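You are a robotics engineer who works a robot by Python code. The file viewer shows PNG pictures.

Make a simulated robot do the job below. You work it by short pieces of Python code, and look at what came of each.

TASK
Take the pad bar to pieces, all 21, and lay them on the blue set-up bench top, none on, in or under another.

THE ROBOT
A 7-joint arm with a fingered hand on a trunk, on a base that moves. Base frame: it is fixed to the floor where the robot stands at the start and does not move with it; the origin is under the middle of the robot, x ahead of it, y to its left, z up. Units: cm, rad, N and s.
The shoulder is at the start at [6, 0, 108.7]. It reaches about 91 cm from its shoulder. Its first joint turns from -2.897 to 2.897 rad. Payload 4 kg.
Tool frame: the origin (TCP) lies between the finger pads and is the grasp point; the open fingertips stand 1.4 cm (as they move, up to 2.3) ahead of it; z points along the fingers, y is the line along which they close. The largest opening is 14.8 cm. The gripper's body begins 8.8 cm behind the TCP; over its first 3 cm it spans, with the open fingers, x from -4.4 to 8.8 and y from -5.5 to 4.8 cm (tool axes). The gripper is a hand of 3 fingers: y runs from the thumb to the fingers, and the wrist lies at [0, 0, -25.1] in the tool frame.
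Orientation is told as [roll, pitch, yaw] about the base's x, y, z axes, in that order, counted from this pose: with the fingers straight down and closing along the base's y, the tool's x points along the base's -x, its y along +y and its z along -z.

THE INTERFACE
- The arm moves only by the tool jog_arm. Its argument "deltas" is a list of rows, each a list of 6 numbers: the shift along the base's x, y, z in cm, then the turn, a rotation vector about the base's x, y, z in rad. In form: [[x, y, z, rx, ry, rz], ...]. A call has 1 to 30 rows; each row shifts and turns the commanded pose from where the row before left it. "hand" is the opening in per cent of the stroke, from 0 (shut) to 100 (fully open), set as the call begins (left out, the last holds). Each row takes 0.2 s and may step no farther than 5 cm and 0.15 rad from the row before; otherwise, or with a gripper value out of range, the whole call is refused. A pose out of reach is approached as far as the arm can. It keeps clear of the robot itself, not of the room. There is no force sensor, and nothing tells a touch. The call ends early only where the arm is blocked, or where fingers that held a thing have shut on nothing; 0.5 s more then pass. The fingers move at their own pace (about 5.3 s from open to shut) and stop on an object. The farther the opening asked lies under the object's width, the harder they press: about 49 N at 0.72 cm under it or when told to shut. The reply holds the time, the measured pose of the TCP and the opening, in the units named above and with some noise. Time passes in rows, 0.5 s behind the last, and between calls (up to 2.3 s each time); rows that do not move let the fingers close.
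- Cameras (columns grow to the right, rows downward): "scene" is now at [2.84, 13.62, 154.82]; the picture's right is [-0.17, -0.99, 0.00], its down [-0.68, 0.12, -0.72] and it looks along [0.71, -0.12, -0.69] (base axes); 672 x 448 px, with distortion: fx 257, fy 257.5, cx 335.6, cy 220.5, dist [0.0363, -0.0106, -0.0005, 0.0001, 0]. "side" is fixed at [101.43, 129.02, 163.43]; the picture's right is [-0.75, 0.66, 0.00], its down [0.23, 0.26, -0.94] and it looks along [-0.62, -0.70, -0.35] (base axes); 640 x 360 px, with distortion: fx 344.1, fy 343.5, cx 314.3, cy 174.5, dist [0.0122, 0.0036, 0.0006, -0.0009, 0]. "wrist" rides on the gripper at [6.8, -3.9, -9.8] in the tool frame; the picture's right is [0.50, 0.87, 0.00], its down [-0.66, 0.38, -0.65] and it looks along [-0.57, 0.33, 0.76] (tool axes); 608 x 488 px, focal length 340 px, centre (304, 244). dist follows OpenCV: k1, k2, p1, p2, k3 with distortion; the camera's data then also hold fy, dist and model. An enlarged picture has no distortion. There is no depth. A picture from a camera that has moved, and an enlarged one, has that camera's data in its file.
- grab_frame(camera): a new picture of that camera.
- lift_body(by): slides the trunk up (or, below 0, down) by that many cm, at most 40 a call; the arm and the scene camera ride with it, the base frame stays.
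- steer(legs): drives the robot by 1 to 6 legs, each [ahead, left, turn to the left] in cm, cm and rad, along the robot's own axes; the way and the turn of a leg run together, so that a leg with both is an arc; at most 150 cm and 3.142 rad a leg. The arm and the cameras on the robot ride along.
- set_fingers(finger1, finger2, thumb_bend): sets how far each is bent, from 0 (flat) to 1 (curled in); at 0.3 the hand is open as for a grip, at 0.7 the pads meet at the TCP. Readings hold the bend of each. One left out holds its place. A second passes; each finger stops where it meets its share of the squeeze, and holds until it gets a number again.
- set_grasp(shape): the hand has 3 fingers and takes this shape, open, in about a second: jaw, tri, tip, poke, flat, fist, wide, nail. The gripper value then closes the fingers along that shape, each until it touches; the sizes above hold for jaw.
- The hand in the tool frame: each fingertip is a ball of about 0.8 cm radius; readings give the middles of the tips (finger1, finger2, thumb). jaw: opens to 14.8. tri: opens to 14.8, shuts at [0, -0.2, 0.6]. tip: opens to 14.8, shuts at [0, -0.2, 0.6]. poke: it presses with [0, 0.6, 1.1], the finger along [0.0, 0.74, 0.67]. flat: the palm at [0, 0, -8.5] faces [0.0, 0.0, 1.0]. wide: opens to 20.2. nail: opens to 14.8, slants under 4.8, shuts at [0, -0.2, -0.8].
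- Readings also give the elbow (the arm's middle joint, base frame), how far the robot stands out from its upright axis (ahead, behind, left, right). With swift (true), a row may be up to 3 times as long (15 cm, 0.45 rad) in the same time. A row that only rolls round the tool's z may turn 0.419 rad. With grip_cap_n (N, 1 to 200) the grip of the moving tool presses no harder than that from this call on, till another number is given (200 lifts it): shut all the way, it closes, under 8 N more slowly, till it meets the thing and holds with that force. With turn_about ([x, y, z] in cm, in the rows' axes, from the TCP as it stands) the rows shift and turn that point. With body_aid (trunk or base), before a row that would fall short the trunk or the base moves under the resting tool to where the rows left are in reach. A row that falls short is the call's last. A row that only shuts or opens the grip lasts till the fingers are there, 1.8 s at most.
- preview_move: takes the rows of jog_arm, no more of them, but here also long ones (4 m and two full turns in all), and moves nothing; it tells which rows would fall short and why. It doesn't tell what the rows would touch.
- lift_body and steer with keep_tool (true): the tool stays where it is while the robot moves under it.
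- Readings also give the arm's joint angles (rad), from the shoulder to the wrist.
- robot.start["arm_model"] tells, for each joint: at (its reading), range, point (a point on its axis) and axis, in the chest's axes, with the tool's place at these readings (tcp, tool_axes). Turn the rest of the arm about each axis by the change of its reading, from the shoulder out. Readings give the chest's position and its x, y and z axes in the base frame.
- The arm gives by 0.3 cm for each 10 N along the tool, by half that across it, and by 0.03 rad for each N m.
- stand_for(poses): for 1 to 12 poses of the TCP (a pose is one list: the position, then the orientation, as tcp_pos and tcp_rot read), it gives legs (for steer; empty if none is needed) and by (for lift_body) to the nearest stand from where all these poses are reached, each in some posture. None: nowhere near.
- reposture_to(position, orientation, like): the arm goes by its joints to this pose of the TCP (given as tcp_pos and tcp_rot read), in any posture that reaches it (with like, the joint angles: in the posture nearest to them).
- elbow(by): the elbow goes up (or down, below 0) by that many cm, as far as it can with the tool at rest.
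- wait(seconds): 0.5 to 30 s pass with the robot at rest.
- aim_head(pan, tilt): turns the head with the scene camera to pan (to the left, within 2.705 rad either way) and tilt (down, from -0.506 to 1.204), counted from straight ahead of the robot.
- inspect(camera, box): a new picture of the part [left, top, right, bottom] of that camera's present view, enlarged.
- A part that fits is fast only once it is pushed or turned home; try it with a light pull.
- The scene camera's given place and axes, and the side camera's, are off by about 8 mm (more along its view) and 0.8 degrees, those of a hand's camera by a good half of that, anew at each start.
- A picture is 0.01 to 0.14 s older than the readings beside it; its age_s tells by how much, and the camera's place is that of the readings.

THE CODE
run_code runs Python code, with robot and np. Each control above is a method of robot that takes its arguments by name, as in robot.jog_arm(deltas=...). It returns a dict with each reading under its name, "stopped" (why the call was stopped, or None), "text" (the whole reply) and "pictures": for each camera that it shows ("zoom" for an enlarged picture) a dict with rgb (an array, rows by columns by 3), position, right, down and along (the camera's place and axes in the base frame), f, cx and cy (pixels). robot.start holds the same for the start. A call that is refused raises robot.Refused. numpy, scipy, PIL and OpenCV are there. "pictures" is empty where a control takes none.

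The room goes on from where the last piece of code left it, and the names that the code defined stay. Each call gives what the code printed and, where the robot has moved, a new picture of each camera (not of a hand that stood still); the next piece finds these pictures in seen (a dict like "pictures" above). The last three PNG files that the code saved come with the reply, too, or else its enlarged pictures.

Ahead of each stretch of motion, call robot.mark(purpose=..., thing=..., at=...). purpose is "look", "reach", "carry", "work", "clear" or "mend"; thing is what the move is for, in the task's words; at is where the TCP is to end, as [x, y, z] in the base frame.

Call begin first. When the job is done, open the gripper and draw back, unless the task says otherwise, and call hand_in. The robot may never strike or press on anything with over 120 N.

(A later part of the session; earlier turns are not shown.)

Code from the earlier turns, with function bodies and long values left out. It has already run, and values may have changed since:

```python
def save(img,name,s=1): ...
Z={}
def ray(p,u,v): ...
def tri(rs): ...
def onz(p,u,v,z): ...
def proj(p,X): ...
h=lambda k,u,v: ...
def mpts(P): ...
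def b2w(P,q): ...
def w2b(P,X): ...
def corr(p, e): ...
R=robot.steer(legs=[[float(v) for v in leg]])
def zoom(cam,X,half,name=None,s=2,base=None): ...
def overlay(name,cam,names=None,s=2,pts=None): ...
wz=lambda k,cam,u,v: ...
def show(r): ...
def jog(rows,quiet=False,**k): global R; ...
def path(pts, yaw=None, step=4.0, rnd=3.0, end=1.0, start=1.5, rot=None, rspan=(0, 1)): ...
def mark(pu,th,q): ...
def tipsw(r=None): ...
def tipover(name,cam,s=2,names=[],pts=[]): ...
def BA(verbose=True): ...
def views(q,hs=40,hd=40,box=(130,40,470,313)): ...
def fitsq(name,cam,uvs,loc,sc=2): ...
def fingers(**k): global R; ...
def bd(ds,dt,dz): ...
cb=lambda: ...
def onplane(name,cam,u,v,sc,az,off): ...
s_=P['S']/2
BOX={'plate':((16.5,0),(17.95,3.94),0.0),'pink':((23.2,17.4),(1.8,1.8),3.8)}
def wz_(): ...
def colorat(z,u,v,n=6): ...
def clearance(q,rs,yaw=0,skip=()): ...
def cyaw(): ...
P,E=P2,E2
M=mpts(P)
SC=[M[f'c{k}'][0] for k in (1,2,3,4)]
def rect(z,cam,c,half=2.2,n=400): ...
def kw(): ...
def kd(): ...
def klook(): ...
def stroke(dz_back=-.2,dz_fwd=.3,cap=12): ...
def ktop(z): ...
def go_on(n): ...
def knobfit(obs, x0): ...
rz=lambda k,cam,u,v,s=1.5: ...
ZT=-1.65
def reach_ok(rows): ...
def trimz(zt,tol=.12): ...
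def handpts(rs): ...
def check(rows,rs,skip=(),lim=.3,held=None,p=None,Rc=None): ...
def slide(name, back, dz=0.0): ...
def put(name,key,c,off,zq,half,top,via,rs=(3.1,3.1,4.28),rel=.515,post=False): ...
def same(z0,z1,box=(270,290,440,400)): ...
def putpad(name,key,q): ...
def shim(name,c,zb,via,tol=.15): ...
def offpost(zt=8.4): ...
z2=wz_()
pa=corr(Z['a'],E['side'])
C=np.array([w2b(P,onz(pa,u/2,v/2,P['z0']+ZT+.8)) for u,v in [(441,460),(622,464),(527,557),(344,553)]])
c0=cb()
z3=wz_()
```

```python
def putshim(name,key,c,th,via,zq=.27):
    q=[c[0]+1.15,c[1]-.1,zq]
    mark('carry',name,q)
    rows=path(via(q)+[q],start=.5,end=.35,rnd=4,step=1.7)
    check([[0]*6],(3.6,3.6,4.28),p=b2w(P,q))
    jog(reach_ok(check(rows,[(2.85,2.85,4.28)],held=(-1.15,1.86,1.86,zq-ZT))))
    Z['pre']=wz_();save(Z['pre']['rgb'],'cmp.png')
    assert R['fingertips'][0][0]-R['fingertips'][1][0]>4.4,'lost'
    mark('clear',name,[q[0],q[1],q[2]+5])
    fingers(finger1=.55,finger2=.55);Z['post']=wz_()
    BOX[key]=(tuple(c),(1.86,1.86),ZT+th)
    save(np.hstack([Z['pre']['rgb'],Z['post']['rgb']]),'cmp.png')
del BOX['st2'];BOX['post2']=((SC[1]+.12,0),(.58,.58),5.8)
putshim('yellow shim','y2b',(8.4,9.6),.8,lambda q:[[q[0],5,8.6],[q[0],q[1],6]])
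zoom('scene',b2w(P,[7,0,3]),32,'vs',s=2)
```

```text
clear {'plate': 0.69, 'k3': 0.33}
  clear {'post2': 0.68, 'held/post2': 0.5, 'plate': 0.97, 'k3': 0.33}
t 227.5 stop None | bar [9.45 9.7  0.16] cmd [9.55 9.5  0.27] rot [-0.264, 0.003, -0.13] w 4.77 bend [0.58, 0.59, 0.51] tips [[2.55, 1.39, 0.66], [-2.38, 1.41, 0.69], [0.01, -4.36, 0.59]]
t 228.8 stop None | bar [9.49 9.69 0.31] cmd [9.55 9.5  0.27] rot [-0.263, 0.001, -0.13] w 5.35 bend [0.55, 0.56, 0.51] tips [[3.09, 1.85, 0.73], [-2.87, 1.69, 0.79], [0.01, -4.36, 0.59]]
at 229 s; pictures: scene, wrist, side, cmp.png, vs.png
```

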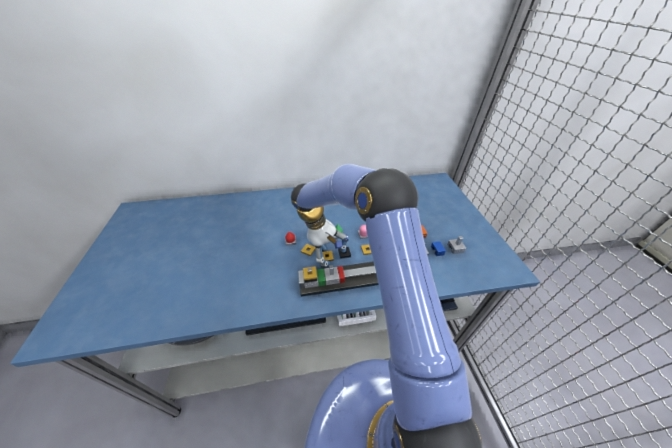

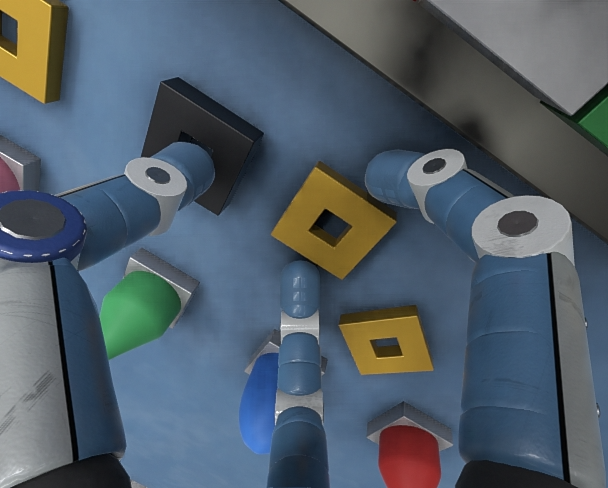

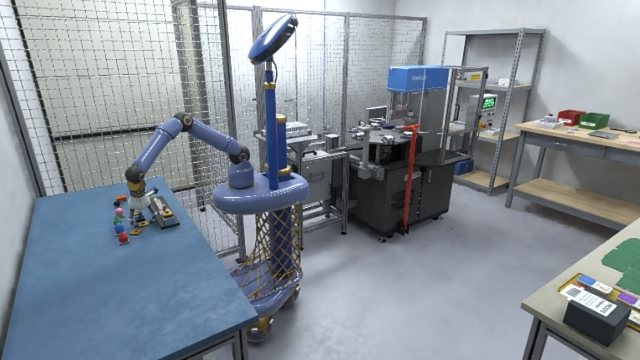

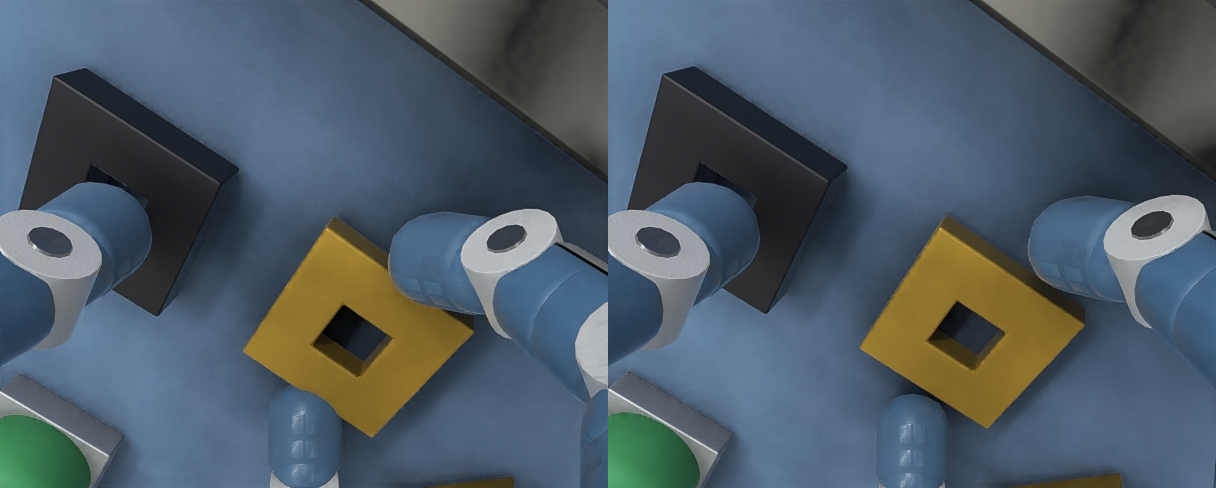

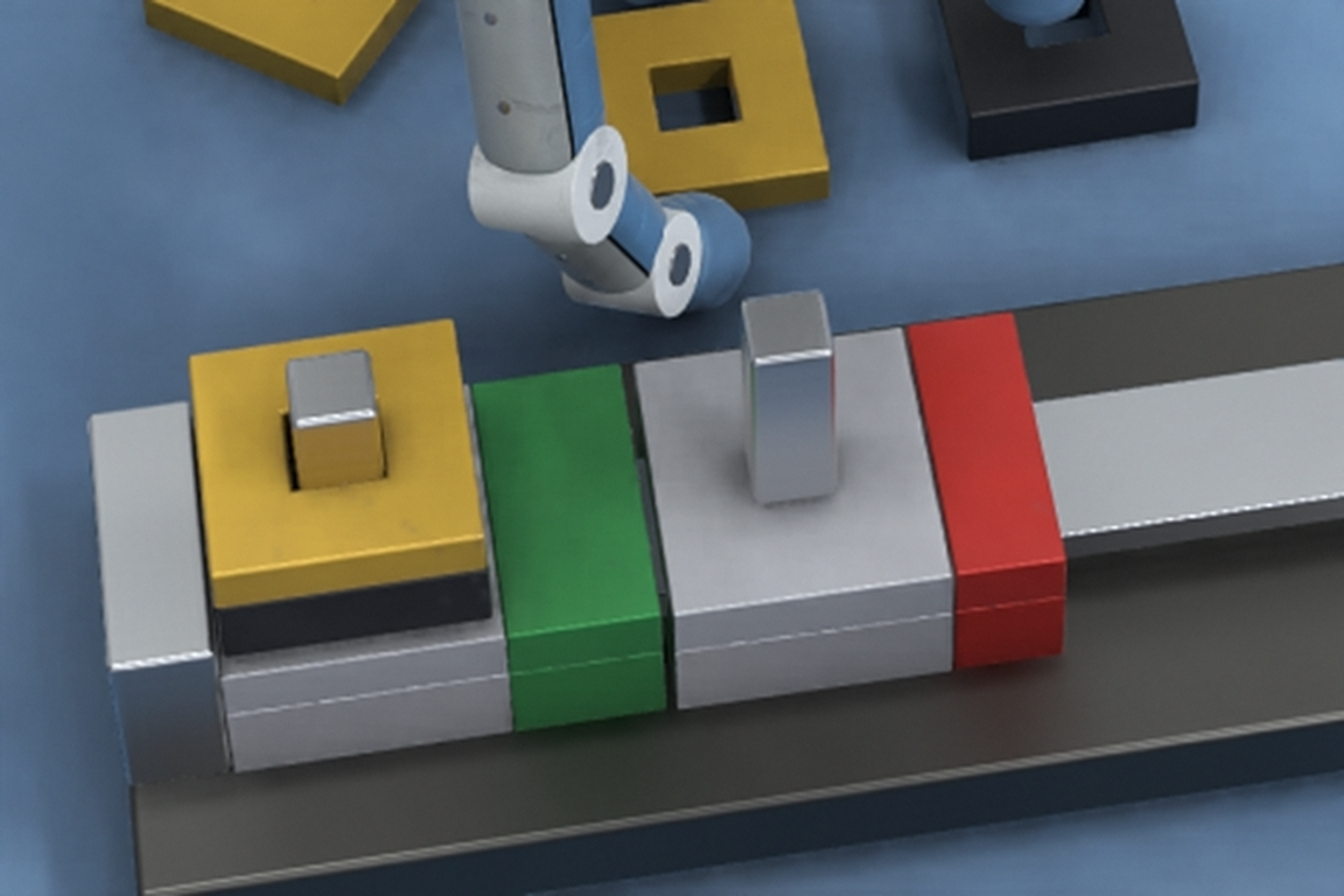

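```python
ps=corr(Z['vs'],E['scene']);print([w2b(P,onz(ps,u/2,v/2,P['z0']+2.4)) for u,v in [(224,676),(506,639),(660,618),(671,616),(950,576),(955,573),(1064,560)]])
e_=M['e4FB'][0]+.2;BOX['blocks']=((e_/2,0),(e_/2,2.17),2.4)
g=[12.9,-.17,2.6];c0=cb()
mark('reach','red spacer',g)
rows=path([[c0[0],c0[1],5],[g[0]+.8,5,9],[g[0]+.5,g[1],9],[g[0],g[1],5],g],end=.6,start=1,rnd=2.2)
jog(reach_ok(check(rows,[4.28],lim=.15)),grip_cap_n=13,hand=47)
fingers(finger1=.6,finger2=.6);print(w2b(P,tipsw()))
views([11.3,0,2],hd=25,hs=35,box=(200,100,460,309))
```

```text
[array([ 0.1 , -2.14,  2.4 ]), array([ 4.05, -2.21,  2.4 ]), array([ 6.23, -2.23,  2.4 ]), array([ 6.38, -2.22,  2.4 ]), array([10.37, -2.23,  2.4 ]), array([10.45, -2.19,  2.4 ]), array([12.01, -2.24,  2.4 ])]
  clear {'plate': 0.55, 'k3': 0.72, 'y2b': 0.87, 'blocks': 0.45, 'rail': 0.66}
t 230.9 stop None | bar [12.89 -0.09  2.45] cmd [12.9  -0.17  2.6 ] rot [-0.264, 0.001, -0.13] w 6.93 bend [0.51, 0.51, 0.51] tips [[3.71, 2.22, 0.56], [-3.76, 2.14, 0.54], [0.01, -4.36, 0.59]]
t 232.2 stop None | bar [12.88 -0.05  2.44] cmd [12.9  -0.17  2.6 ] rot [-0.264, 0.001, -0.13] w 4.75 bend [0.58, 0.57, 0.51] tips [[2.72, 1.36, 0.58], [-2.81, 1.38, 0.74], [0.01, -4.36, 0.59]]
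[[11.71 -2.77  1.53]
 [11.74  2.76  1.37]
 [17.24 -0.07  3.01]]
at 232 s; pictures: scene, wrist, side, vs.png, vd.png, vw.png
```

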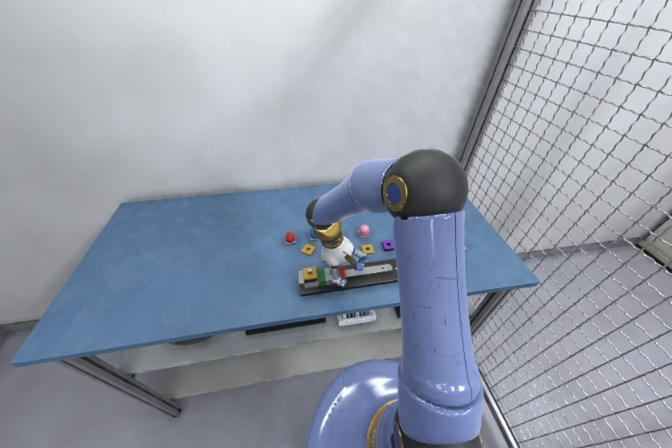

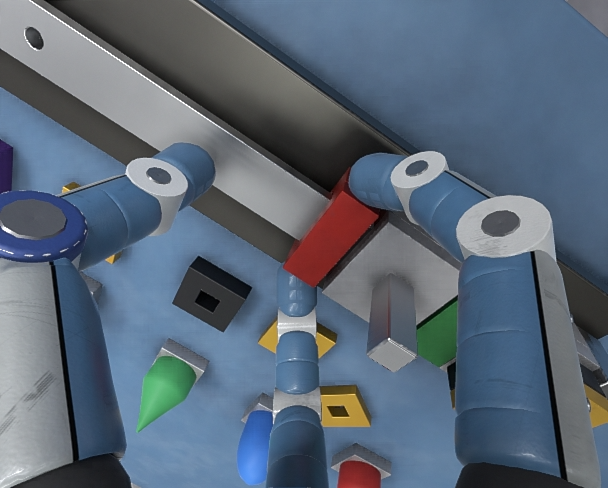

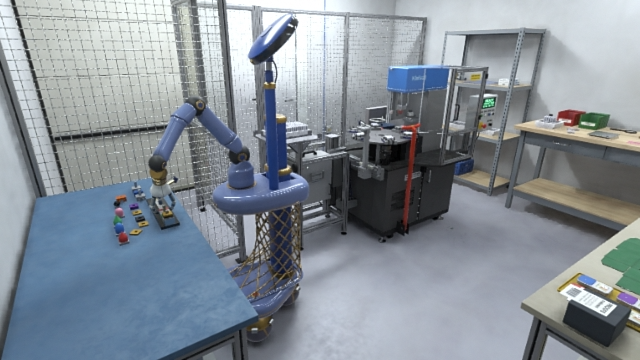

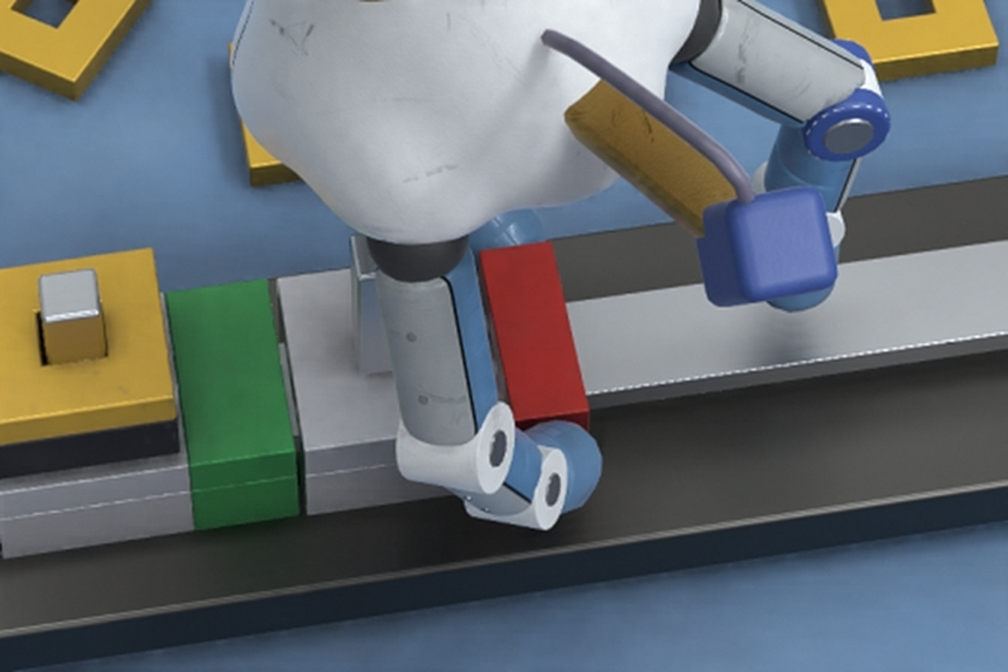

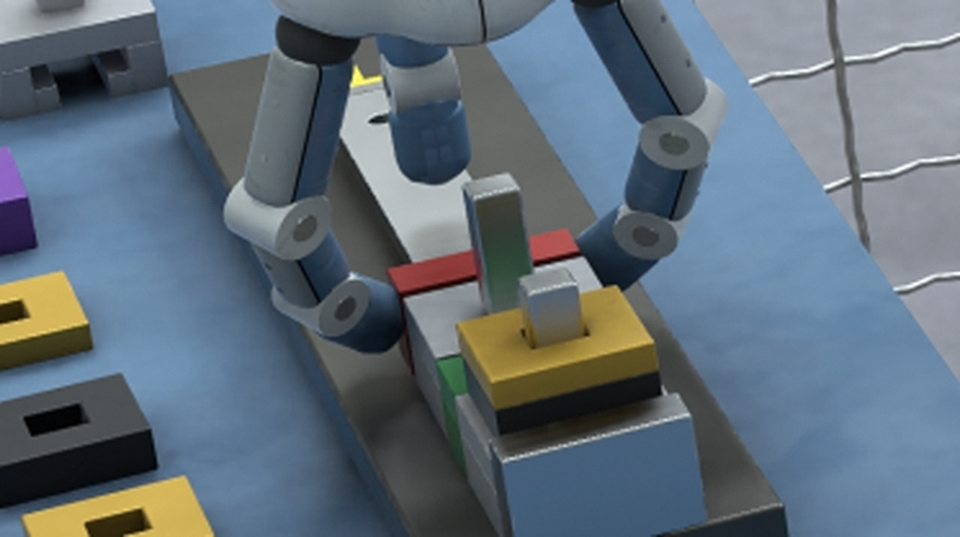

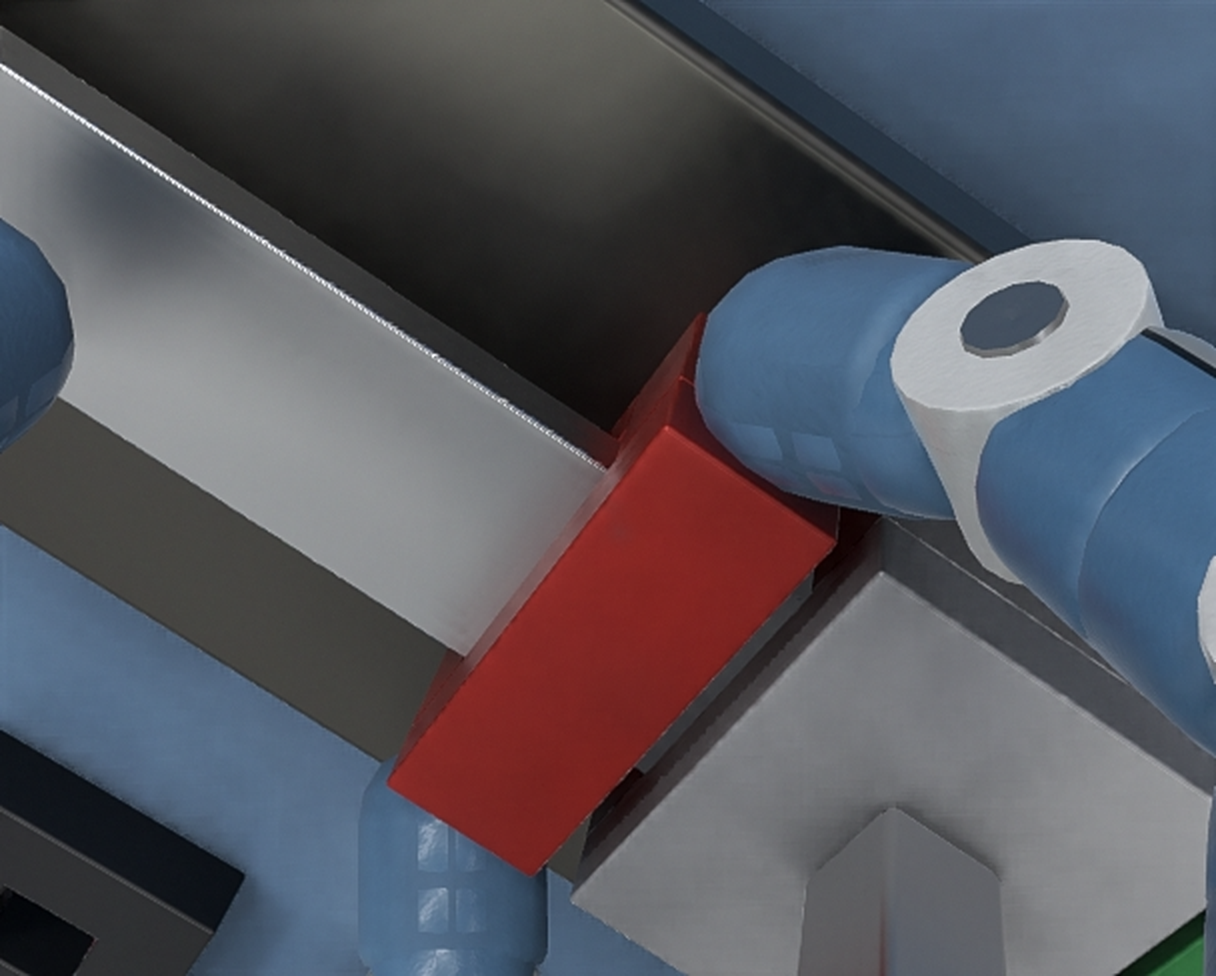

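```python
def held_ok(lo=5.0):
    w=R['fingertips'][0][0]-R['fingertips'][1][0];assert w>lo,('lost',w)
z0=wz_()
slide('red spacer',10.55)
z1=wz_();col=colorat(z1,320,300);print(col);held_ok();assert col[0]>col[2]+50
e_=M['e3FB'][0]+.17;BOX['blocks']=((e_/2,0),(e_/2,2.17),2.4)
save(np.hstack([z0['rgb'],z1['rgb']]),'a.png')
put('red spacer','red',(39,-3.0),1.45,.88,(.81,2.17),2.4,lambda q:[[q[0],q[1],4.3]])
zoom('scene',b2w(P,[40,0,0]),50,'vs',s=1.5)
```

```text
t 235.3 stop None | bar [31.93 -0.17  4.09] cmd [32.05 -0.17  4.2 ] rot [-0.264, 0.001, -0.13] w 4.87 bend [0.57, 0.57, 0.51] tips [[2.72, 1.5, 0.71], [-2.78, 1.66, 0.67], [0.01, -4.36, 0.59]]
[56. 54. 52.]
Traceback (most recent call last):
  File "code66", line 6, in <module>
    z1=wz_();col=colorat(z1,320,300);print(col);held_ok();assert col[0]>col[2]+50
                                                                 ^^^^^^^^^^^^^^^^
AssertionError
at 235 s; pictures: scene, wrist, side, 511_zoom.png, 513_zoom.png
```

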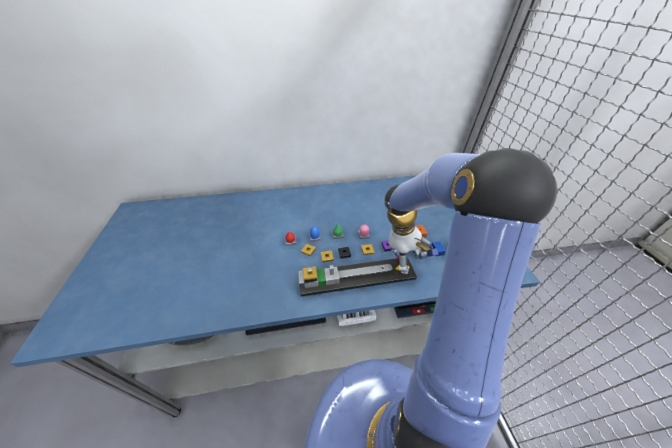

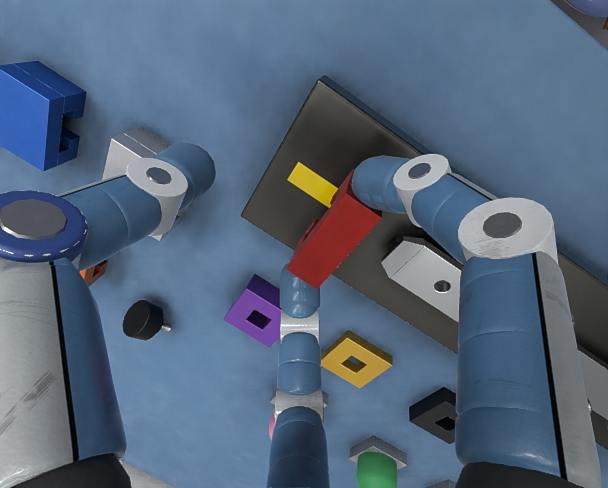

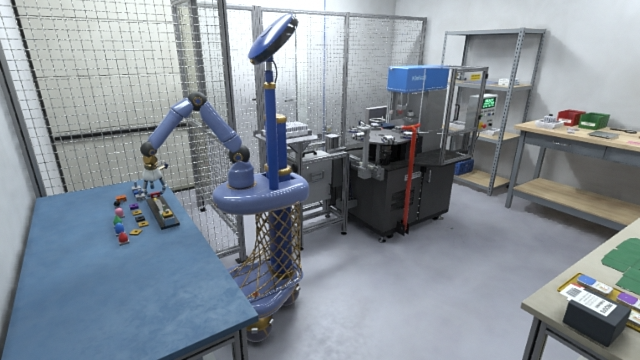

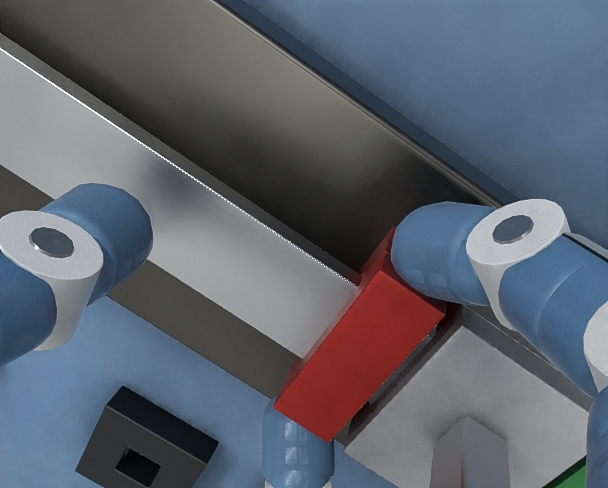

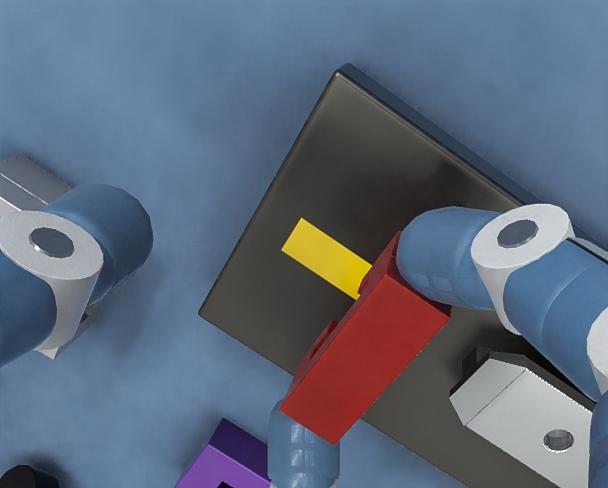

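```python
e_=M['e3FB'][0]+.15;BOX['blocks']=((e_/2,0),(e_/2,2.17),2.4)
def put(name,key,c,off,zq,half,top,via,rs=(3.1,3.1,4.28),rel=.515,post=False):
    q=[c[0]+off,c[1]-.1,zq]
    mark('carry',name,q)
    rows=path(via(q)+[q],start=1.0,end=.4,rnd=3,step=3)
    check([[0]*6],(8.2-18.5*(rel-.3),)*2+(rs[2],),p=b2w(P,q))
    jog(reach_ok(check(rows,[rs],held=(-off,half[0],half[1],zq-ZT))))
    Z['pre']=wz_();save(Z['pre']['rgb'],'cmp.png');held_ok()
    mark('clear',name,[q[0],q[1],q[2]+5])
    fingers(finger1=rel,finger2=rel);Z['post']=wz_()
    BOX[key]=(tuple(c),half,ZT+top)
    if post: BOX[key+'p']=(tuple(c),(.6,.6),ZT+5.8)
    save(np.hstack([Z['pre']['rgb'],Z['post']['rgb']]),'cmp.png')
def block(name,c,back,via,zg=2.66,cap=18):
    g=[c+1.4,-.17,zg]
    mark('reach',name,g)
    rows=path(via(g)+[g],end=.6,start=1,rnd=2.2,step=4.6)
    jog(reach_ok(check(rows,[4.28])),grip_cap_n=cap,hand=47)
    assert min(abs(t[0]) for t in R['fingertips'][:2])>3.3
    fingers(finger1=.6,finger2=.6);print(w2b(P,tipsw()))
    slide(name,back);held_ok()
    zoom('scene',b2w(P,[18,0,3]),75,'vs',s=1.5);Z['vw']=wz_();save(Z['vw']['rgb'],'vw.png',1.2)
put('red spacer','red',(39,-3.0),1.45,.88,(.81,2.17),2.4,lambda q:[[q[0],q[1],4.3]])
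c0=cb()
block('carrier',SC[1]+.13,M['e2FB'][0]+.13,lambda g:[[c0[0],c0[1],5],[g[0]+4,g[1],6],[g[0],g[1],5.6]])
```

```text
clear {'c4': 1.45}
  clear {}
t 236.8 stop None | bar [40.35 -3.04  0.88] cmd [40.45 -3.1   0.88] rot [-0.264, 0.001, -0.13] w 4.9 bend [0.57, 0.57, 0.51] tips [[2.72, 1.5, 0.71], [-2.78, 1.66, 0.67], [0.01, -4.36, 0.59]]
t 237.6 stop None | bar [40.36 -3.03  0.87] cmd [40.45 -3.1   0.88] rot [-0.264, 0.001, -0.13] w 5.91 bend [0.51, 0.51, 0.51] tips [[3.66, 2.03, 0.62], [-3.67, 2.14, 0.62], [0.01, -4.36, 0.59]]
  clear {'red': 0.52, 'blocks': 0.45, 'plate': 0.61, 'rail': 0.72}
t 240.4 stop None | bar [ 9.74 -0.21  2.52] cmd [ 9.8  -0.17  2.66] rot [-0.264, 0.001, -0.13] w 6.93 bend [0.51, 0.51, 0.51] tips [[3.68, 2.22, 0.52], [-3.67, 2.14, 0.62], [0.01, -4.36, 0.59]]
t 241.6 stop None | bar [ 9.77 -0.21  2.51] cmd [ 9.8  -0.17  2.66] rot [-0.264, 0.001, -0.13] w 4.7 bend [0.58, 0.57, 0.51] tips [[2.65, 1.34, 0.72], [-2.83, 1.48, 0.62], [0.01, -4.36, 0.59]]
[[ 8.66 -2.86  1.47]
 [ 8.5   2.62  1.53]
 [14.13 -0.22  3.08]]
t 245.0 stop None | bar [33.24  0.04  4.19] cmd [33.11 -0.17  4.26] rot [-0.263, 0.001, -0.13] w 4.85 bend [0.57, 0.56, 0.51] tips [[2.6, 1.42, 0.65], [-2.8, 1.72, 0.77], [0.01, -4.36, 0.59]]
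at 245 s; pictures: scene, wrist, side, cmp.png, vs.png, vw.png
```

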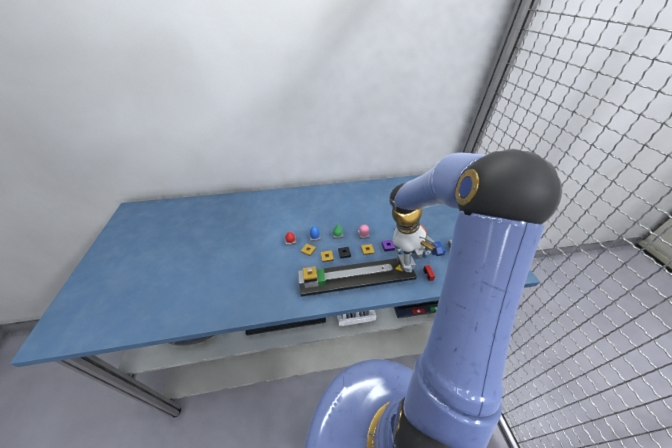

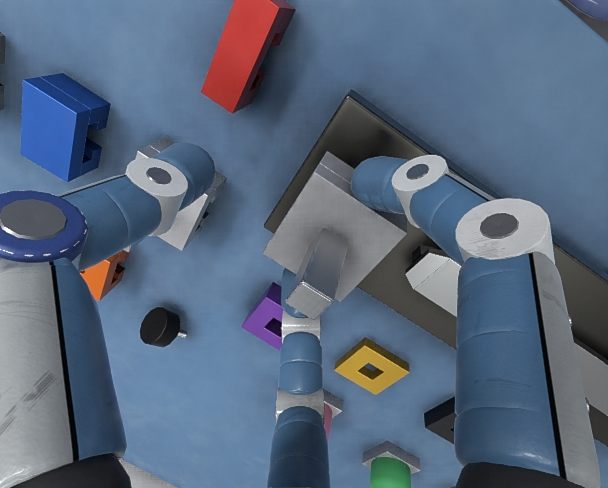

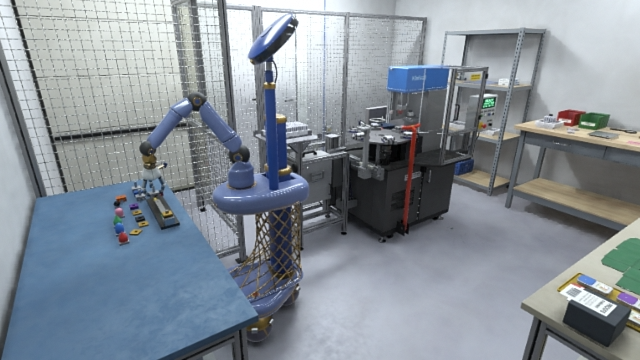

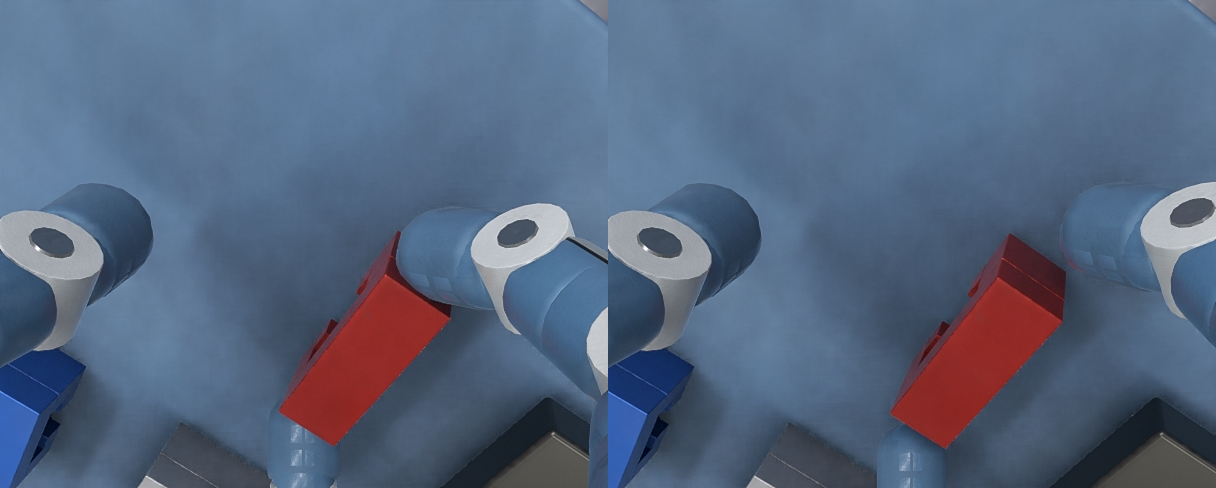

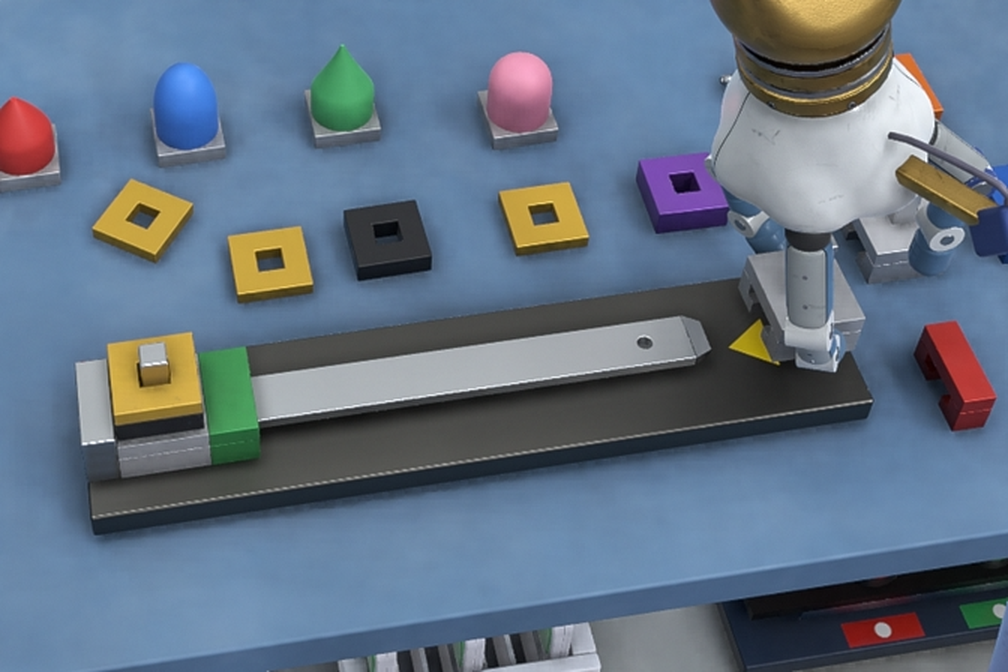

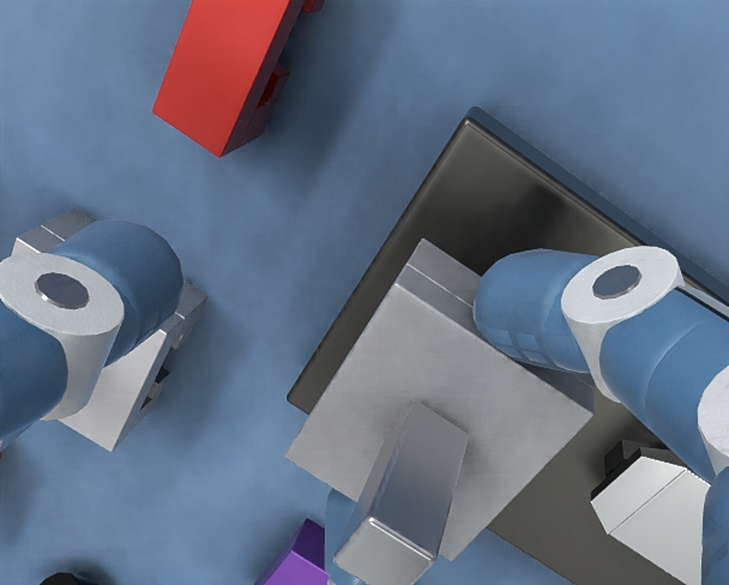

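```python
del BOX['post2'];e_=M['e2FB'][0];BOX['blocks']=((e_/2,0),(e_/2,2.17),2.4)
put('carrier','c2',(45,-3.0),1.38,.95,(2.0,2.17),2.4,lambda q:[[37,-2,5.2],[q[0],q[1],5.2]],post=True)
def shim(name,c,zb,via,tol=.15):
    g=[c+1.2,-.17,zb+1.05]
    mark('reach',name,g)
    rows=path(via(g)+[g],end=.6,start=1,rnd=2.2,step=4.6)
    jog(reach_ok(check(rows,[4.28])),grip_cap_n=10,hand=47)
    assert min(abs(t[0]) for t in R['fingertips'][:2])>3.3
    trimz(zb+1.01,tol)
    fingers(finger1=.615,finger2=.615);print(w2b(P,tipsw()))
    mark('work',name,[g[0],g[1],8.5])
    jog([bd(-.06,0,.4),bd(0,0,.6)])
    zoom('side',b2w(P,[c,0,5]),25,'vd',s=1.5);Z['vw']=wz_();save(Z['vw']['rgb'],'vw.png',1.5)
c0=cb()
shim('yellow shim',SC[0]+.08,4.04,lambda g:[[c0[0],c0[1],7.7],[g[0]+3,g[1],8.4],[g[0],g[1],7]],tol=.12)
```

```text
clear {}
  clear {}
t 247.0 stop None | bar [46.3  -2.97  0.81] cmd [46.38 -3.1   0.95] rot [-0.264, 0.001, -0.13] w 4.85 bend [0.57, 0.56, 0.51] tips [[2.71, 1.55, 0.67], [-2.8, 1.72, 0.77], [0.01, -4.36, 0.59]]
t 247.8 stop None | bar [46.28 -2.95  0.78] cmd [46.38 -3.1   0.95] rot [-0.264, 0.001, -0.13] w 5.9 bend [0.51, 0.51, 0.51] tips [[3.85, 2.1, 0.52], [-3.76, 2.22, 0.64], [0.01, -4.36, 0.59]]
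  clear {'c2': 0.52, 'st1': 0.76, 'blocks': 1.15, 'stop': 1.25}
t 251.1 stop None | bar [3.29 0.09 4.98] cmd [ 3.29 -0.17  5.09] rot [-0.264, 0.001, -0.13] w 6.94 bend [0.51, 0.51, 0.51] tips [[3.71, 2.15, 0.63], [-3.76, 2.22, 0.64], [0.01, -4.36, 0.59]]
t 252.4 stop None | bar [3.24 0.13 4.97] cmd [ 3.29 -0.17  5.09] rot [-0.264, 0.001, -0.13] w 4.57 bend [0.59, 0.58, 0.51] tips [[2.33, 1.3, 0.71], [-2.57, 1.29, 0.67], [0.01, -4.36, 0.59]]
[[ 2.17 -2.2   3.95]
 [ 2.17  2.7   3.99]
 [ 7.6   0.12  5.54]]
t 253.3 stop None | bar [ 3.21 -0.01  6.04] cmd [ 3.23 -0.17  6.09] rot [-0.264, 0.001, -0.13] w 4.55 bend [0.6, 0.59, 0.51] tips [[2.22, 1.4, 0.56], [-2.38, 1.48, 0.68], [0.01, -4.36, 0.59]]
at 253 s; pictures: scene, wrist, side, cmp.png, vd.png, vw.png
```

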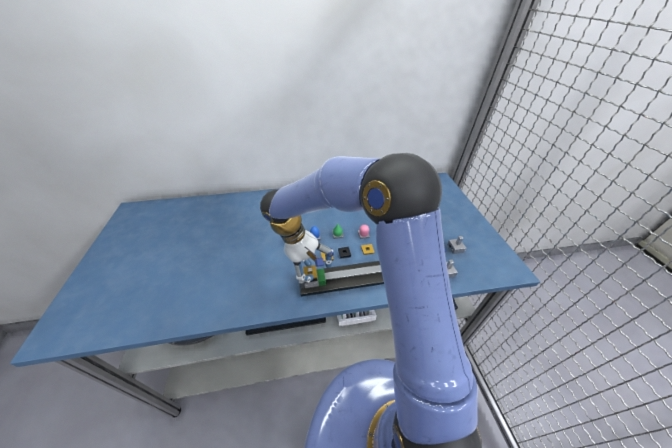

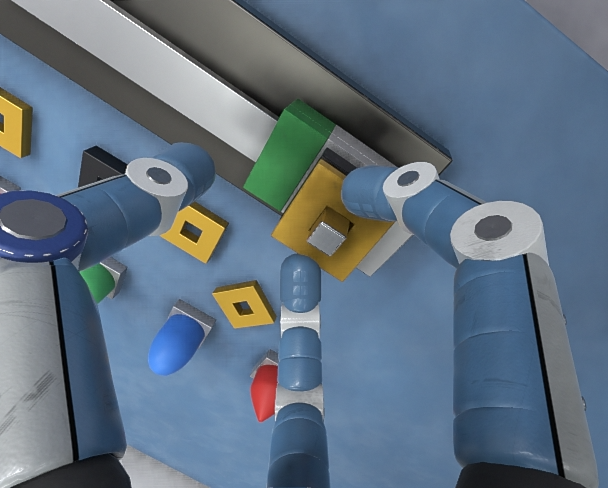

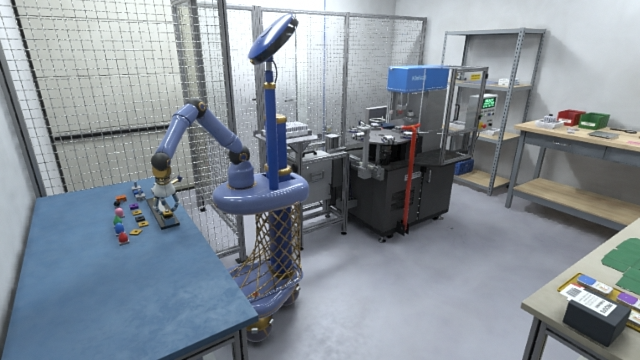

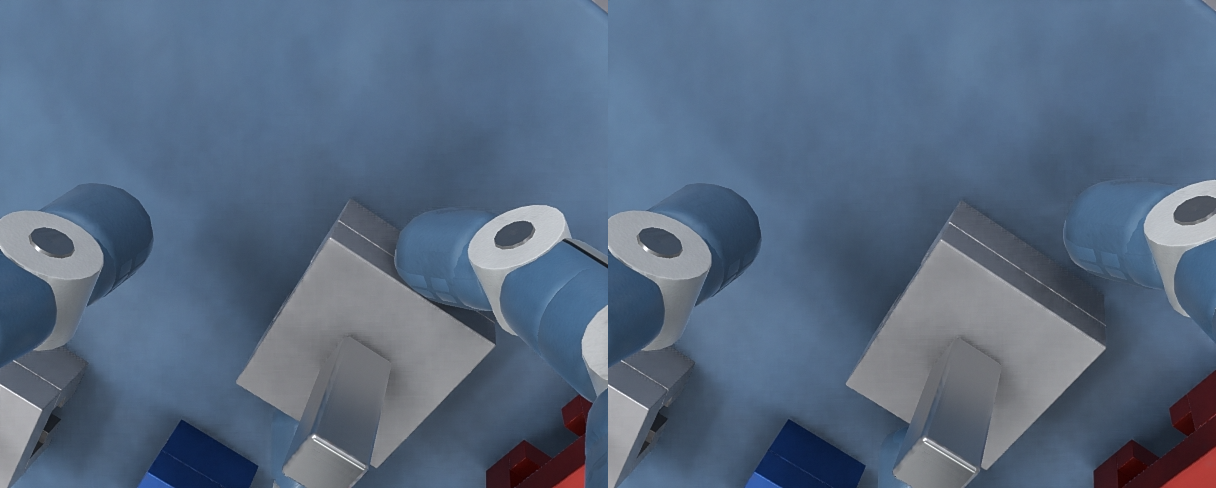

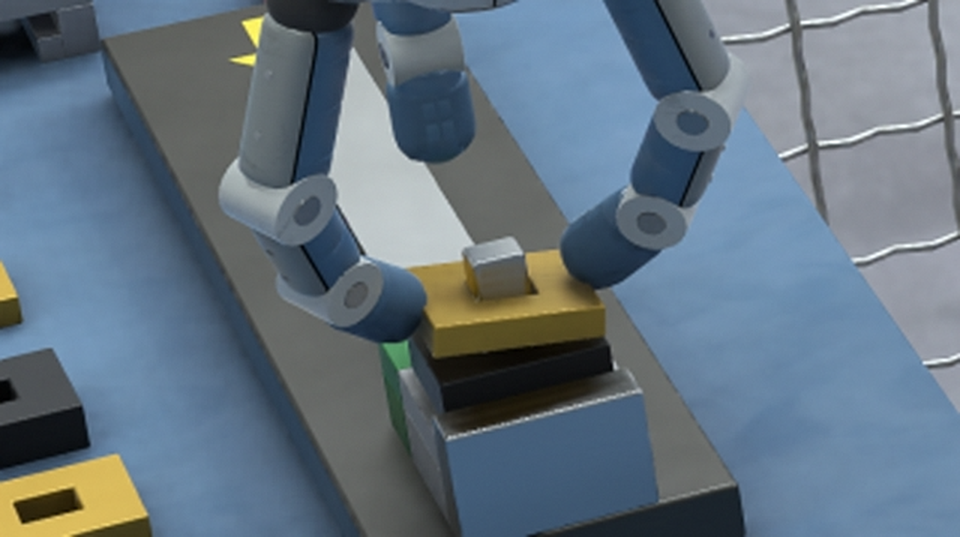

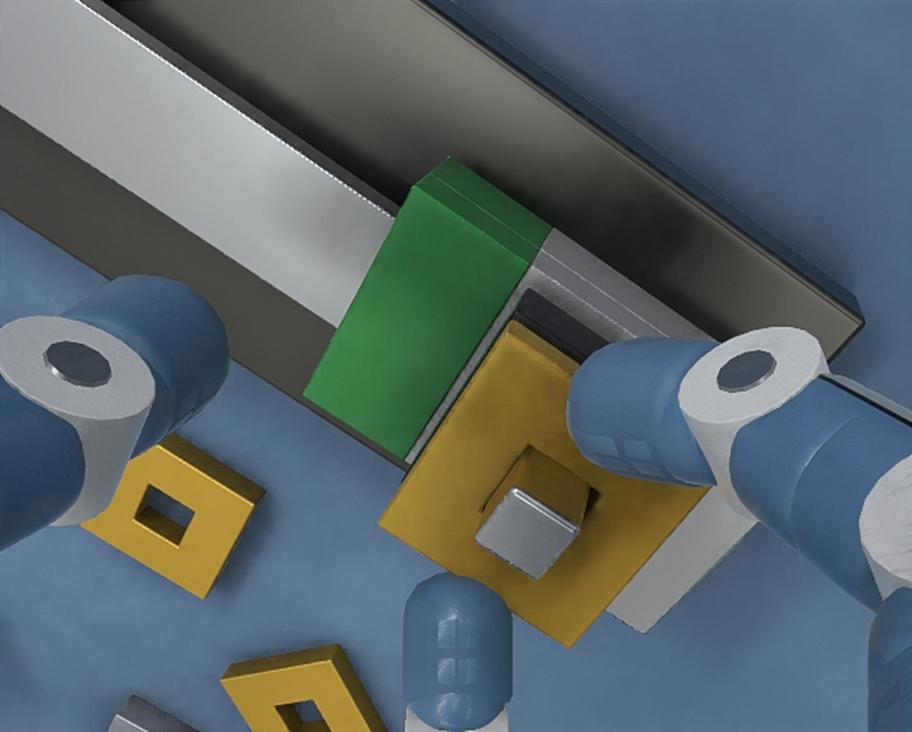

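```python
ob=dict(e2FB=(449,156),e2FT=(415,185),e2BT=(303,397),e1FB=(552,228),e1FT=(528,265),e1BT=(402,460),plFL=(864,322),stOB=(643,633))
print('bar',fitsq('vw','wrist',list(ob.values()),[np.array(M[n])-[SC[0],0,0] for n in ob],sc=1.5),SC[0])
ob.pop('plFL');ob.pop('stOB')
print('green',fitsq('vw','wrist',list(ob.values()),[np.array(M[n])-[SC[0],0,0] for n in ob],sc=1.5))
print('post',w2b(P,onz(corr(Z['vw'],E['wrist']),526/1.5,534/1.5,P['z0']+5.8)))
print('shim',fitsq('vw','wrist',[(506,334),(709,488),(570,647),(378,524)],[(s_,-s_,.8),(-s_,-s_,.8),(-s_,s_,.8),(s_,s_,.8)],sc=1.5),w2b(P,tipsw()))
```

```text
bar (array([ 2.06, -0.04, -0.06,  0.  ]), np.float64(1.6058697843414427)) 2.0131832720704446
green (array([ 2.06, -0.05, -0.05,  0.  ]), np.float64(1.8471767388335911))
post [ 2.11 -0.13  5.8 ]
shim (array([ 2.08, -0.12,  4.14, -0.01]), np.float64(4.51766925510911)) [[ 2.   -2.23  5.14]
 [ 1.96  2.37  5.  ]
 [ 7.57 -0.02  6.61]]
at 253 s; pictures: none, as the robot has not moved
```

```python
mark('mend','yellow shim',[3.25,-.05,5.12])
jog([bd(0,-.08,-.35),bd(0,0,-.25)])
fingers(finger1=.555,finger2=.555)
cur=w2b(P,R['tcp_pos'])
jog([bd(3.25-cur[0],-.07-cur[1],5.12-cur[2])])
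trimz(5.12,.1)
fingers(finger1=.615,finger2=.615);print(w2b(P,tipsw()))
zoom('side',b2w(P,[2,0,5]),25,'vd',s=1.5);Z['vw']=wz_();save(Z['vw']['rgb'],'vw.png',1.5)
```

```text
t 254.2 stop None | bar [ 3.17 -0.1   5.75] cmd [ 3.23 -0.25  5.49] rot [-0.263, 0.003, -0.131] w 4.45 bend [0.61, 0.59, 0.51] tips [[2.24, 1.16, 0.53], [-2.57, 1.36, 0.74], [0.01, -4.36, 0.59]]
t 255.1 stop None | bar [3.14 0.03 5.43] cmd [ 3.23 -0.25  5.49] rot [-0.264, 0.001, -0.13] w 5.19 bend [0.56, 0.55, 0.51] tips [[3.01, 1.71, 0.56], [-2.94, 1.67, 0.61], [0.01, -4.36, 0.59]]
t 255.6 stop None | bar [ 3.32 -0.11  5.  ] cmd [ 3.34 -0.35  5.18] rot [-0.264, 0.001, -0.13] w 5.29 bend [0.55, 0.55, 0.51] tips [[3.06, 1.82, 0.57], [-3.11, 1.74, 0.58], [0.01, -4.36, 0.59]]
t 256.0 stop None | bar [ 3.22 -0.11  5.07] cmd [ 3.34 -0.35  5.26] rot [-0.264, 0.001, -0.13] w 5.29 bend [0.55, 0.55, 0.51] tips [[3.06, 1.82, 0.57], [-3.11, 1.74, 0.58], [0.01, -4.36, 0.59]]
t 257.3 stop None | bar [ 3.19 -0.1   5.09] cmd [ 3.34 -0.35  5.26] rot [-0.264, 0.001, -0.13] w 4.6 bend [0.59, 0.58, 0.51] tips [[2.5, 1.35, 0.66], [-2.49, 1.4, 0.74], [0.01, -4.36, 0.59]]
[[ 2.06 -2.6   4.11]
 [ 2.04  2.39  4.01]
 [ 7.55 -0.12  5.66]]
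at 257 s; pictures: scene, wrist, side, vd.png, vw.png
```

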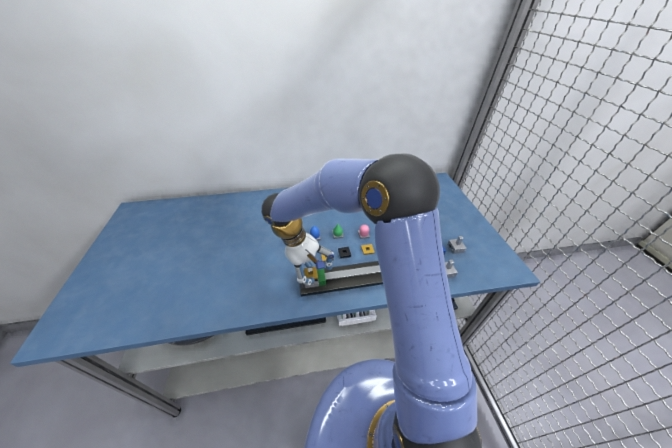

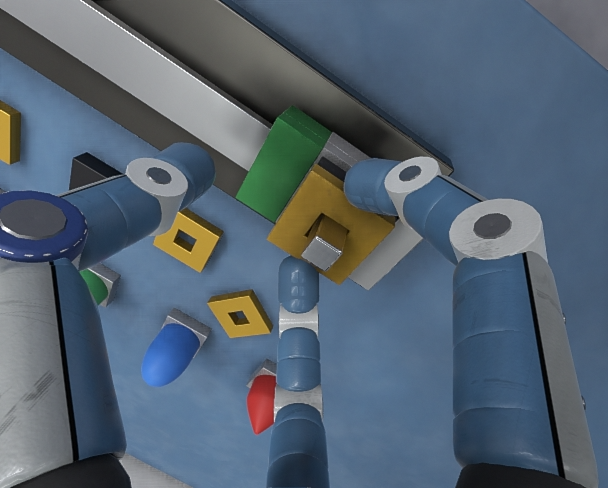

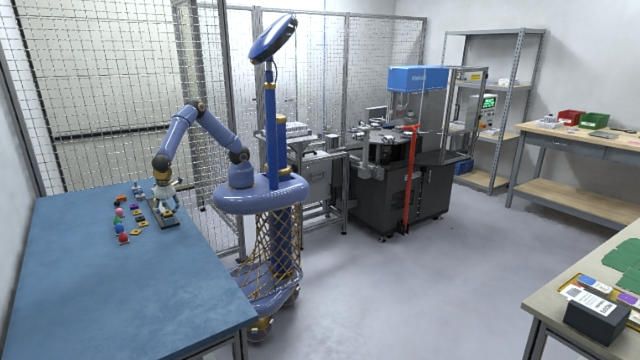

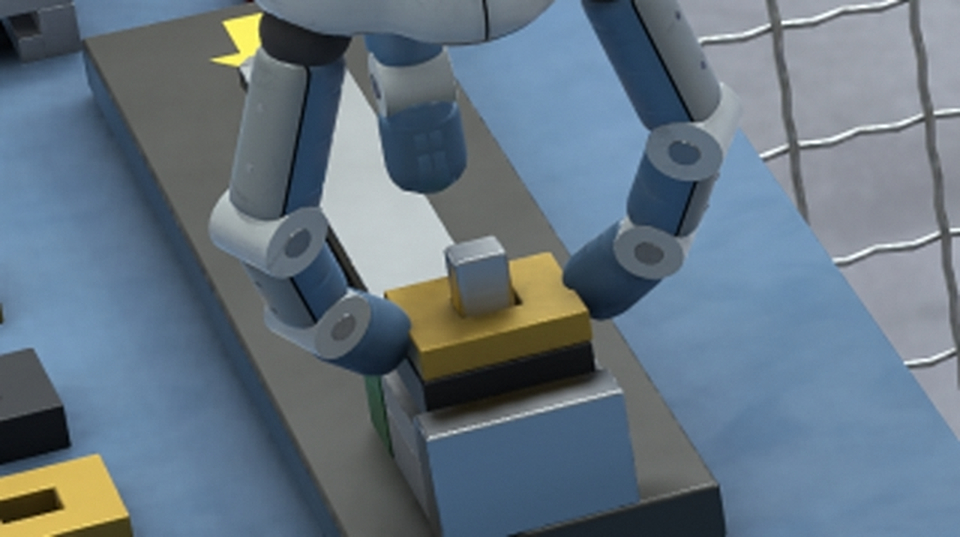

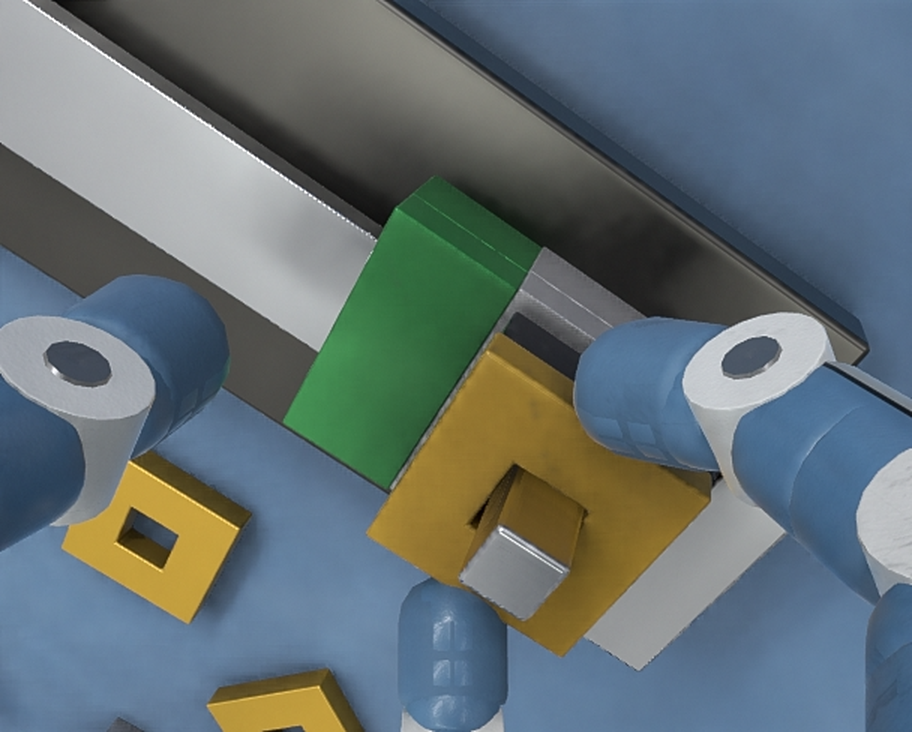

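```python
mark('work','yellow shim',[3.3,-.3,8.3])
jog([bd(-.04,0,.3),bd(0,0,.4),bd(0,0,.4)])
zoom('side',b2w(P,[2,0,5]),25,'vd',s=1.5);Z['vw']=wz_();save(Z['vw']['rgb'],'vw.png',1.5)
```

```text
t 258.4 stop None | bar [ 3.23 -0.15  6.19] cmd [ 3.3  -0.35  6.36] rot [-0.264, 0.001, -0.13] w 4.64 bend [0.59, 0.58, 0.51] tips [[2.36, 1.46, 0.73], [-2.49, 1.4, 0.74], [0.01, -4.36, 0.59]]
at 258 s; pictures: scene, wrist, side, vd.png, vw.png
```

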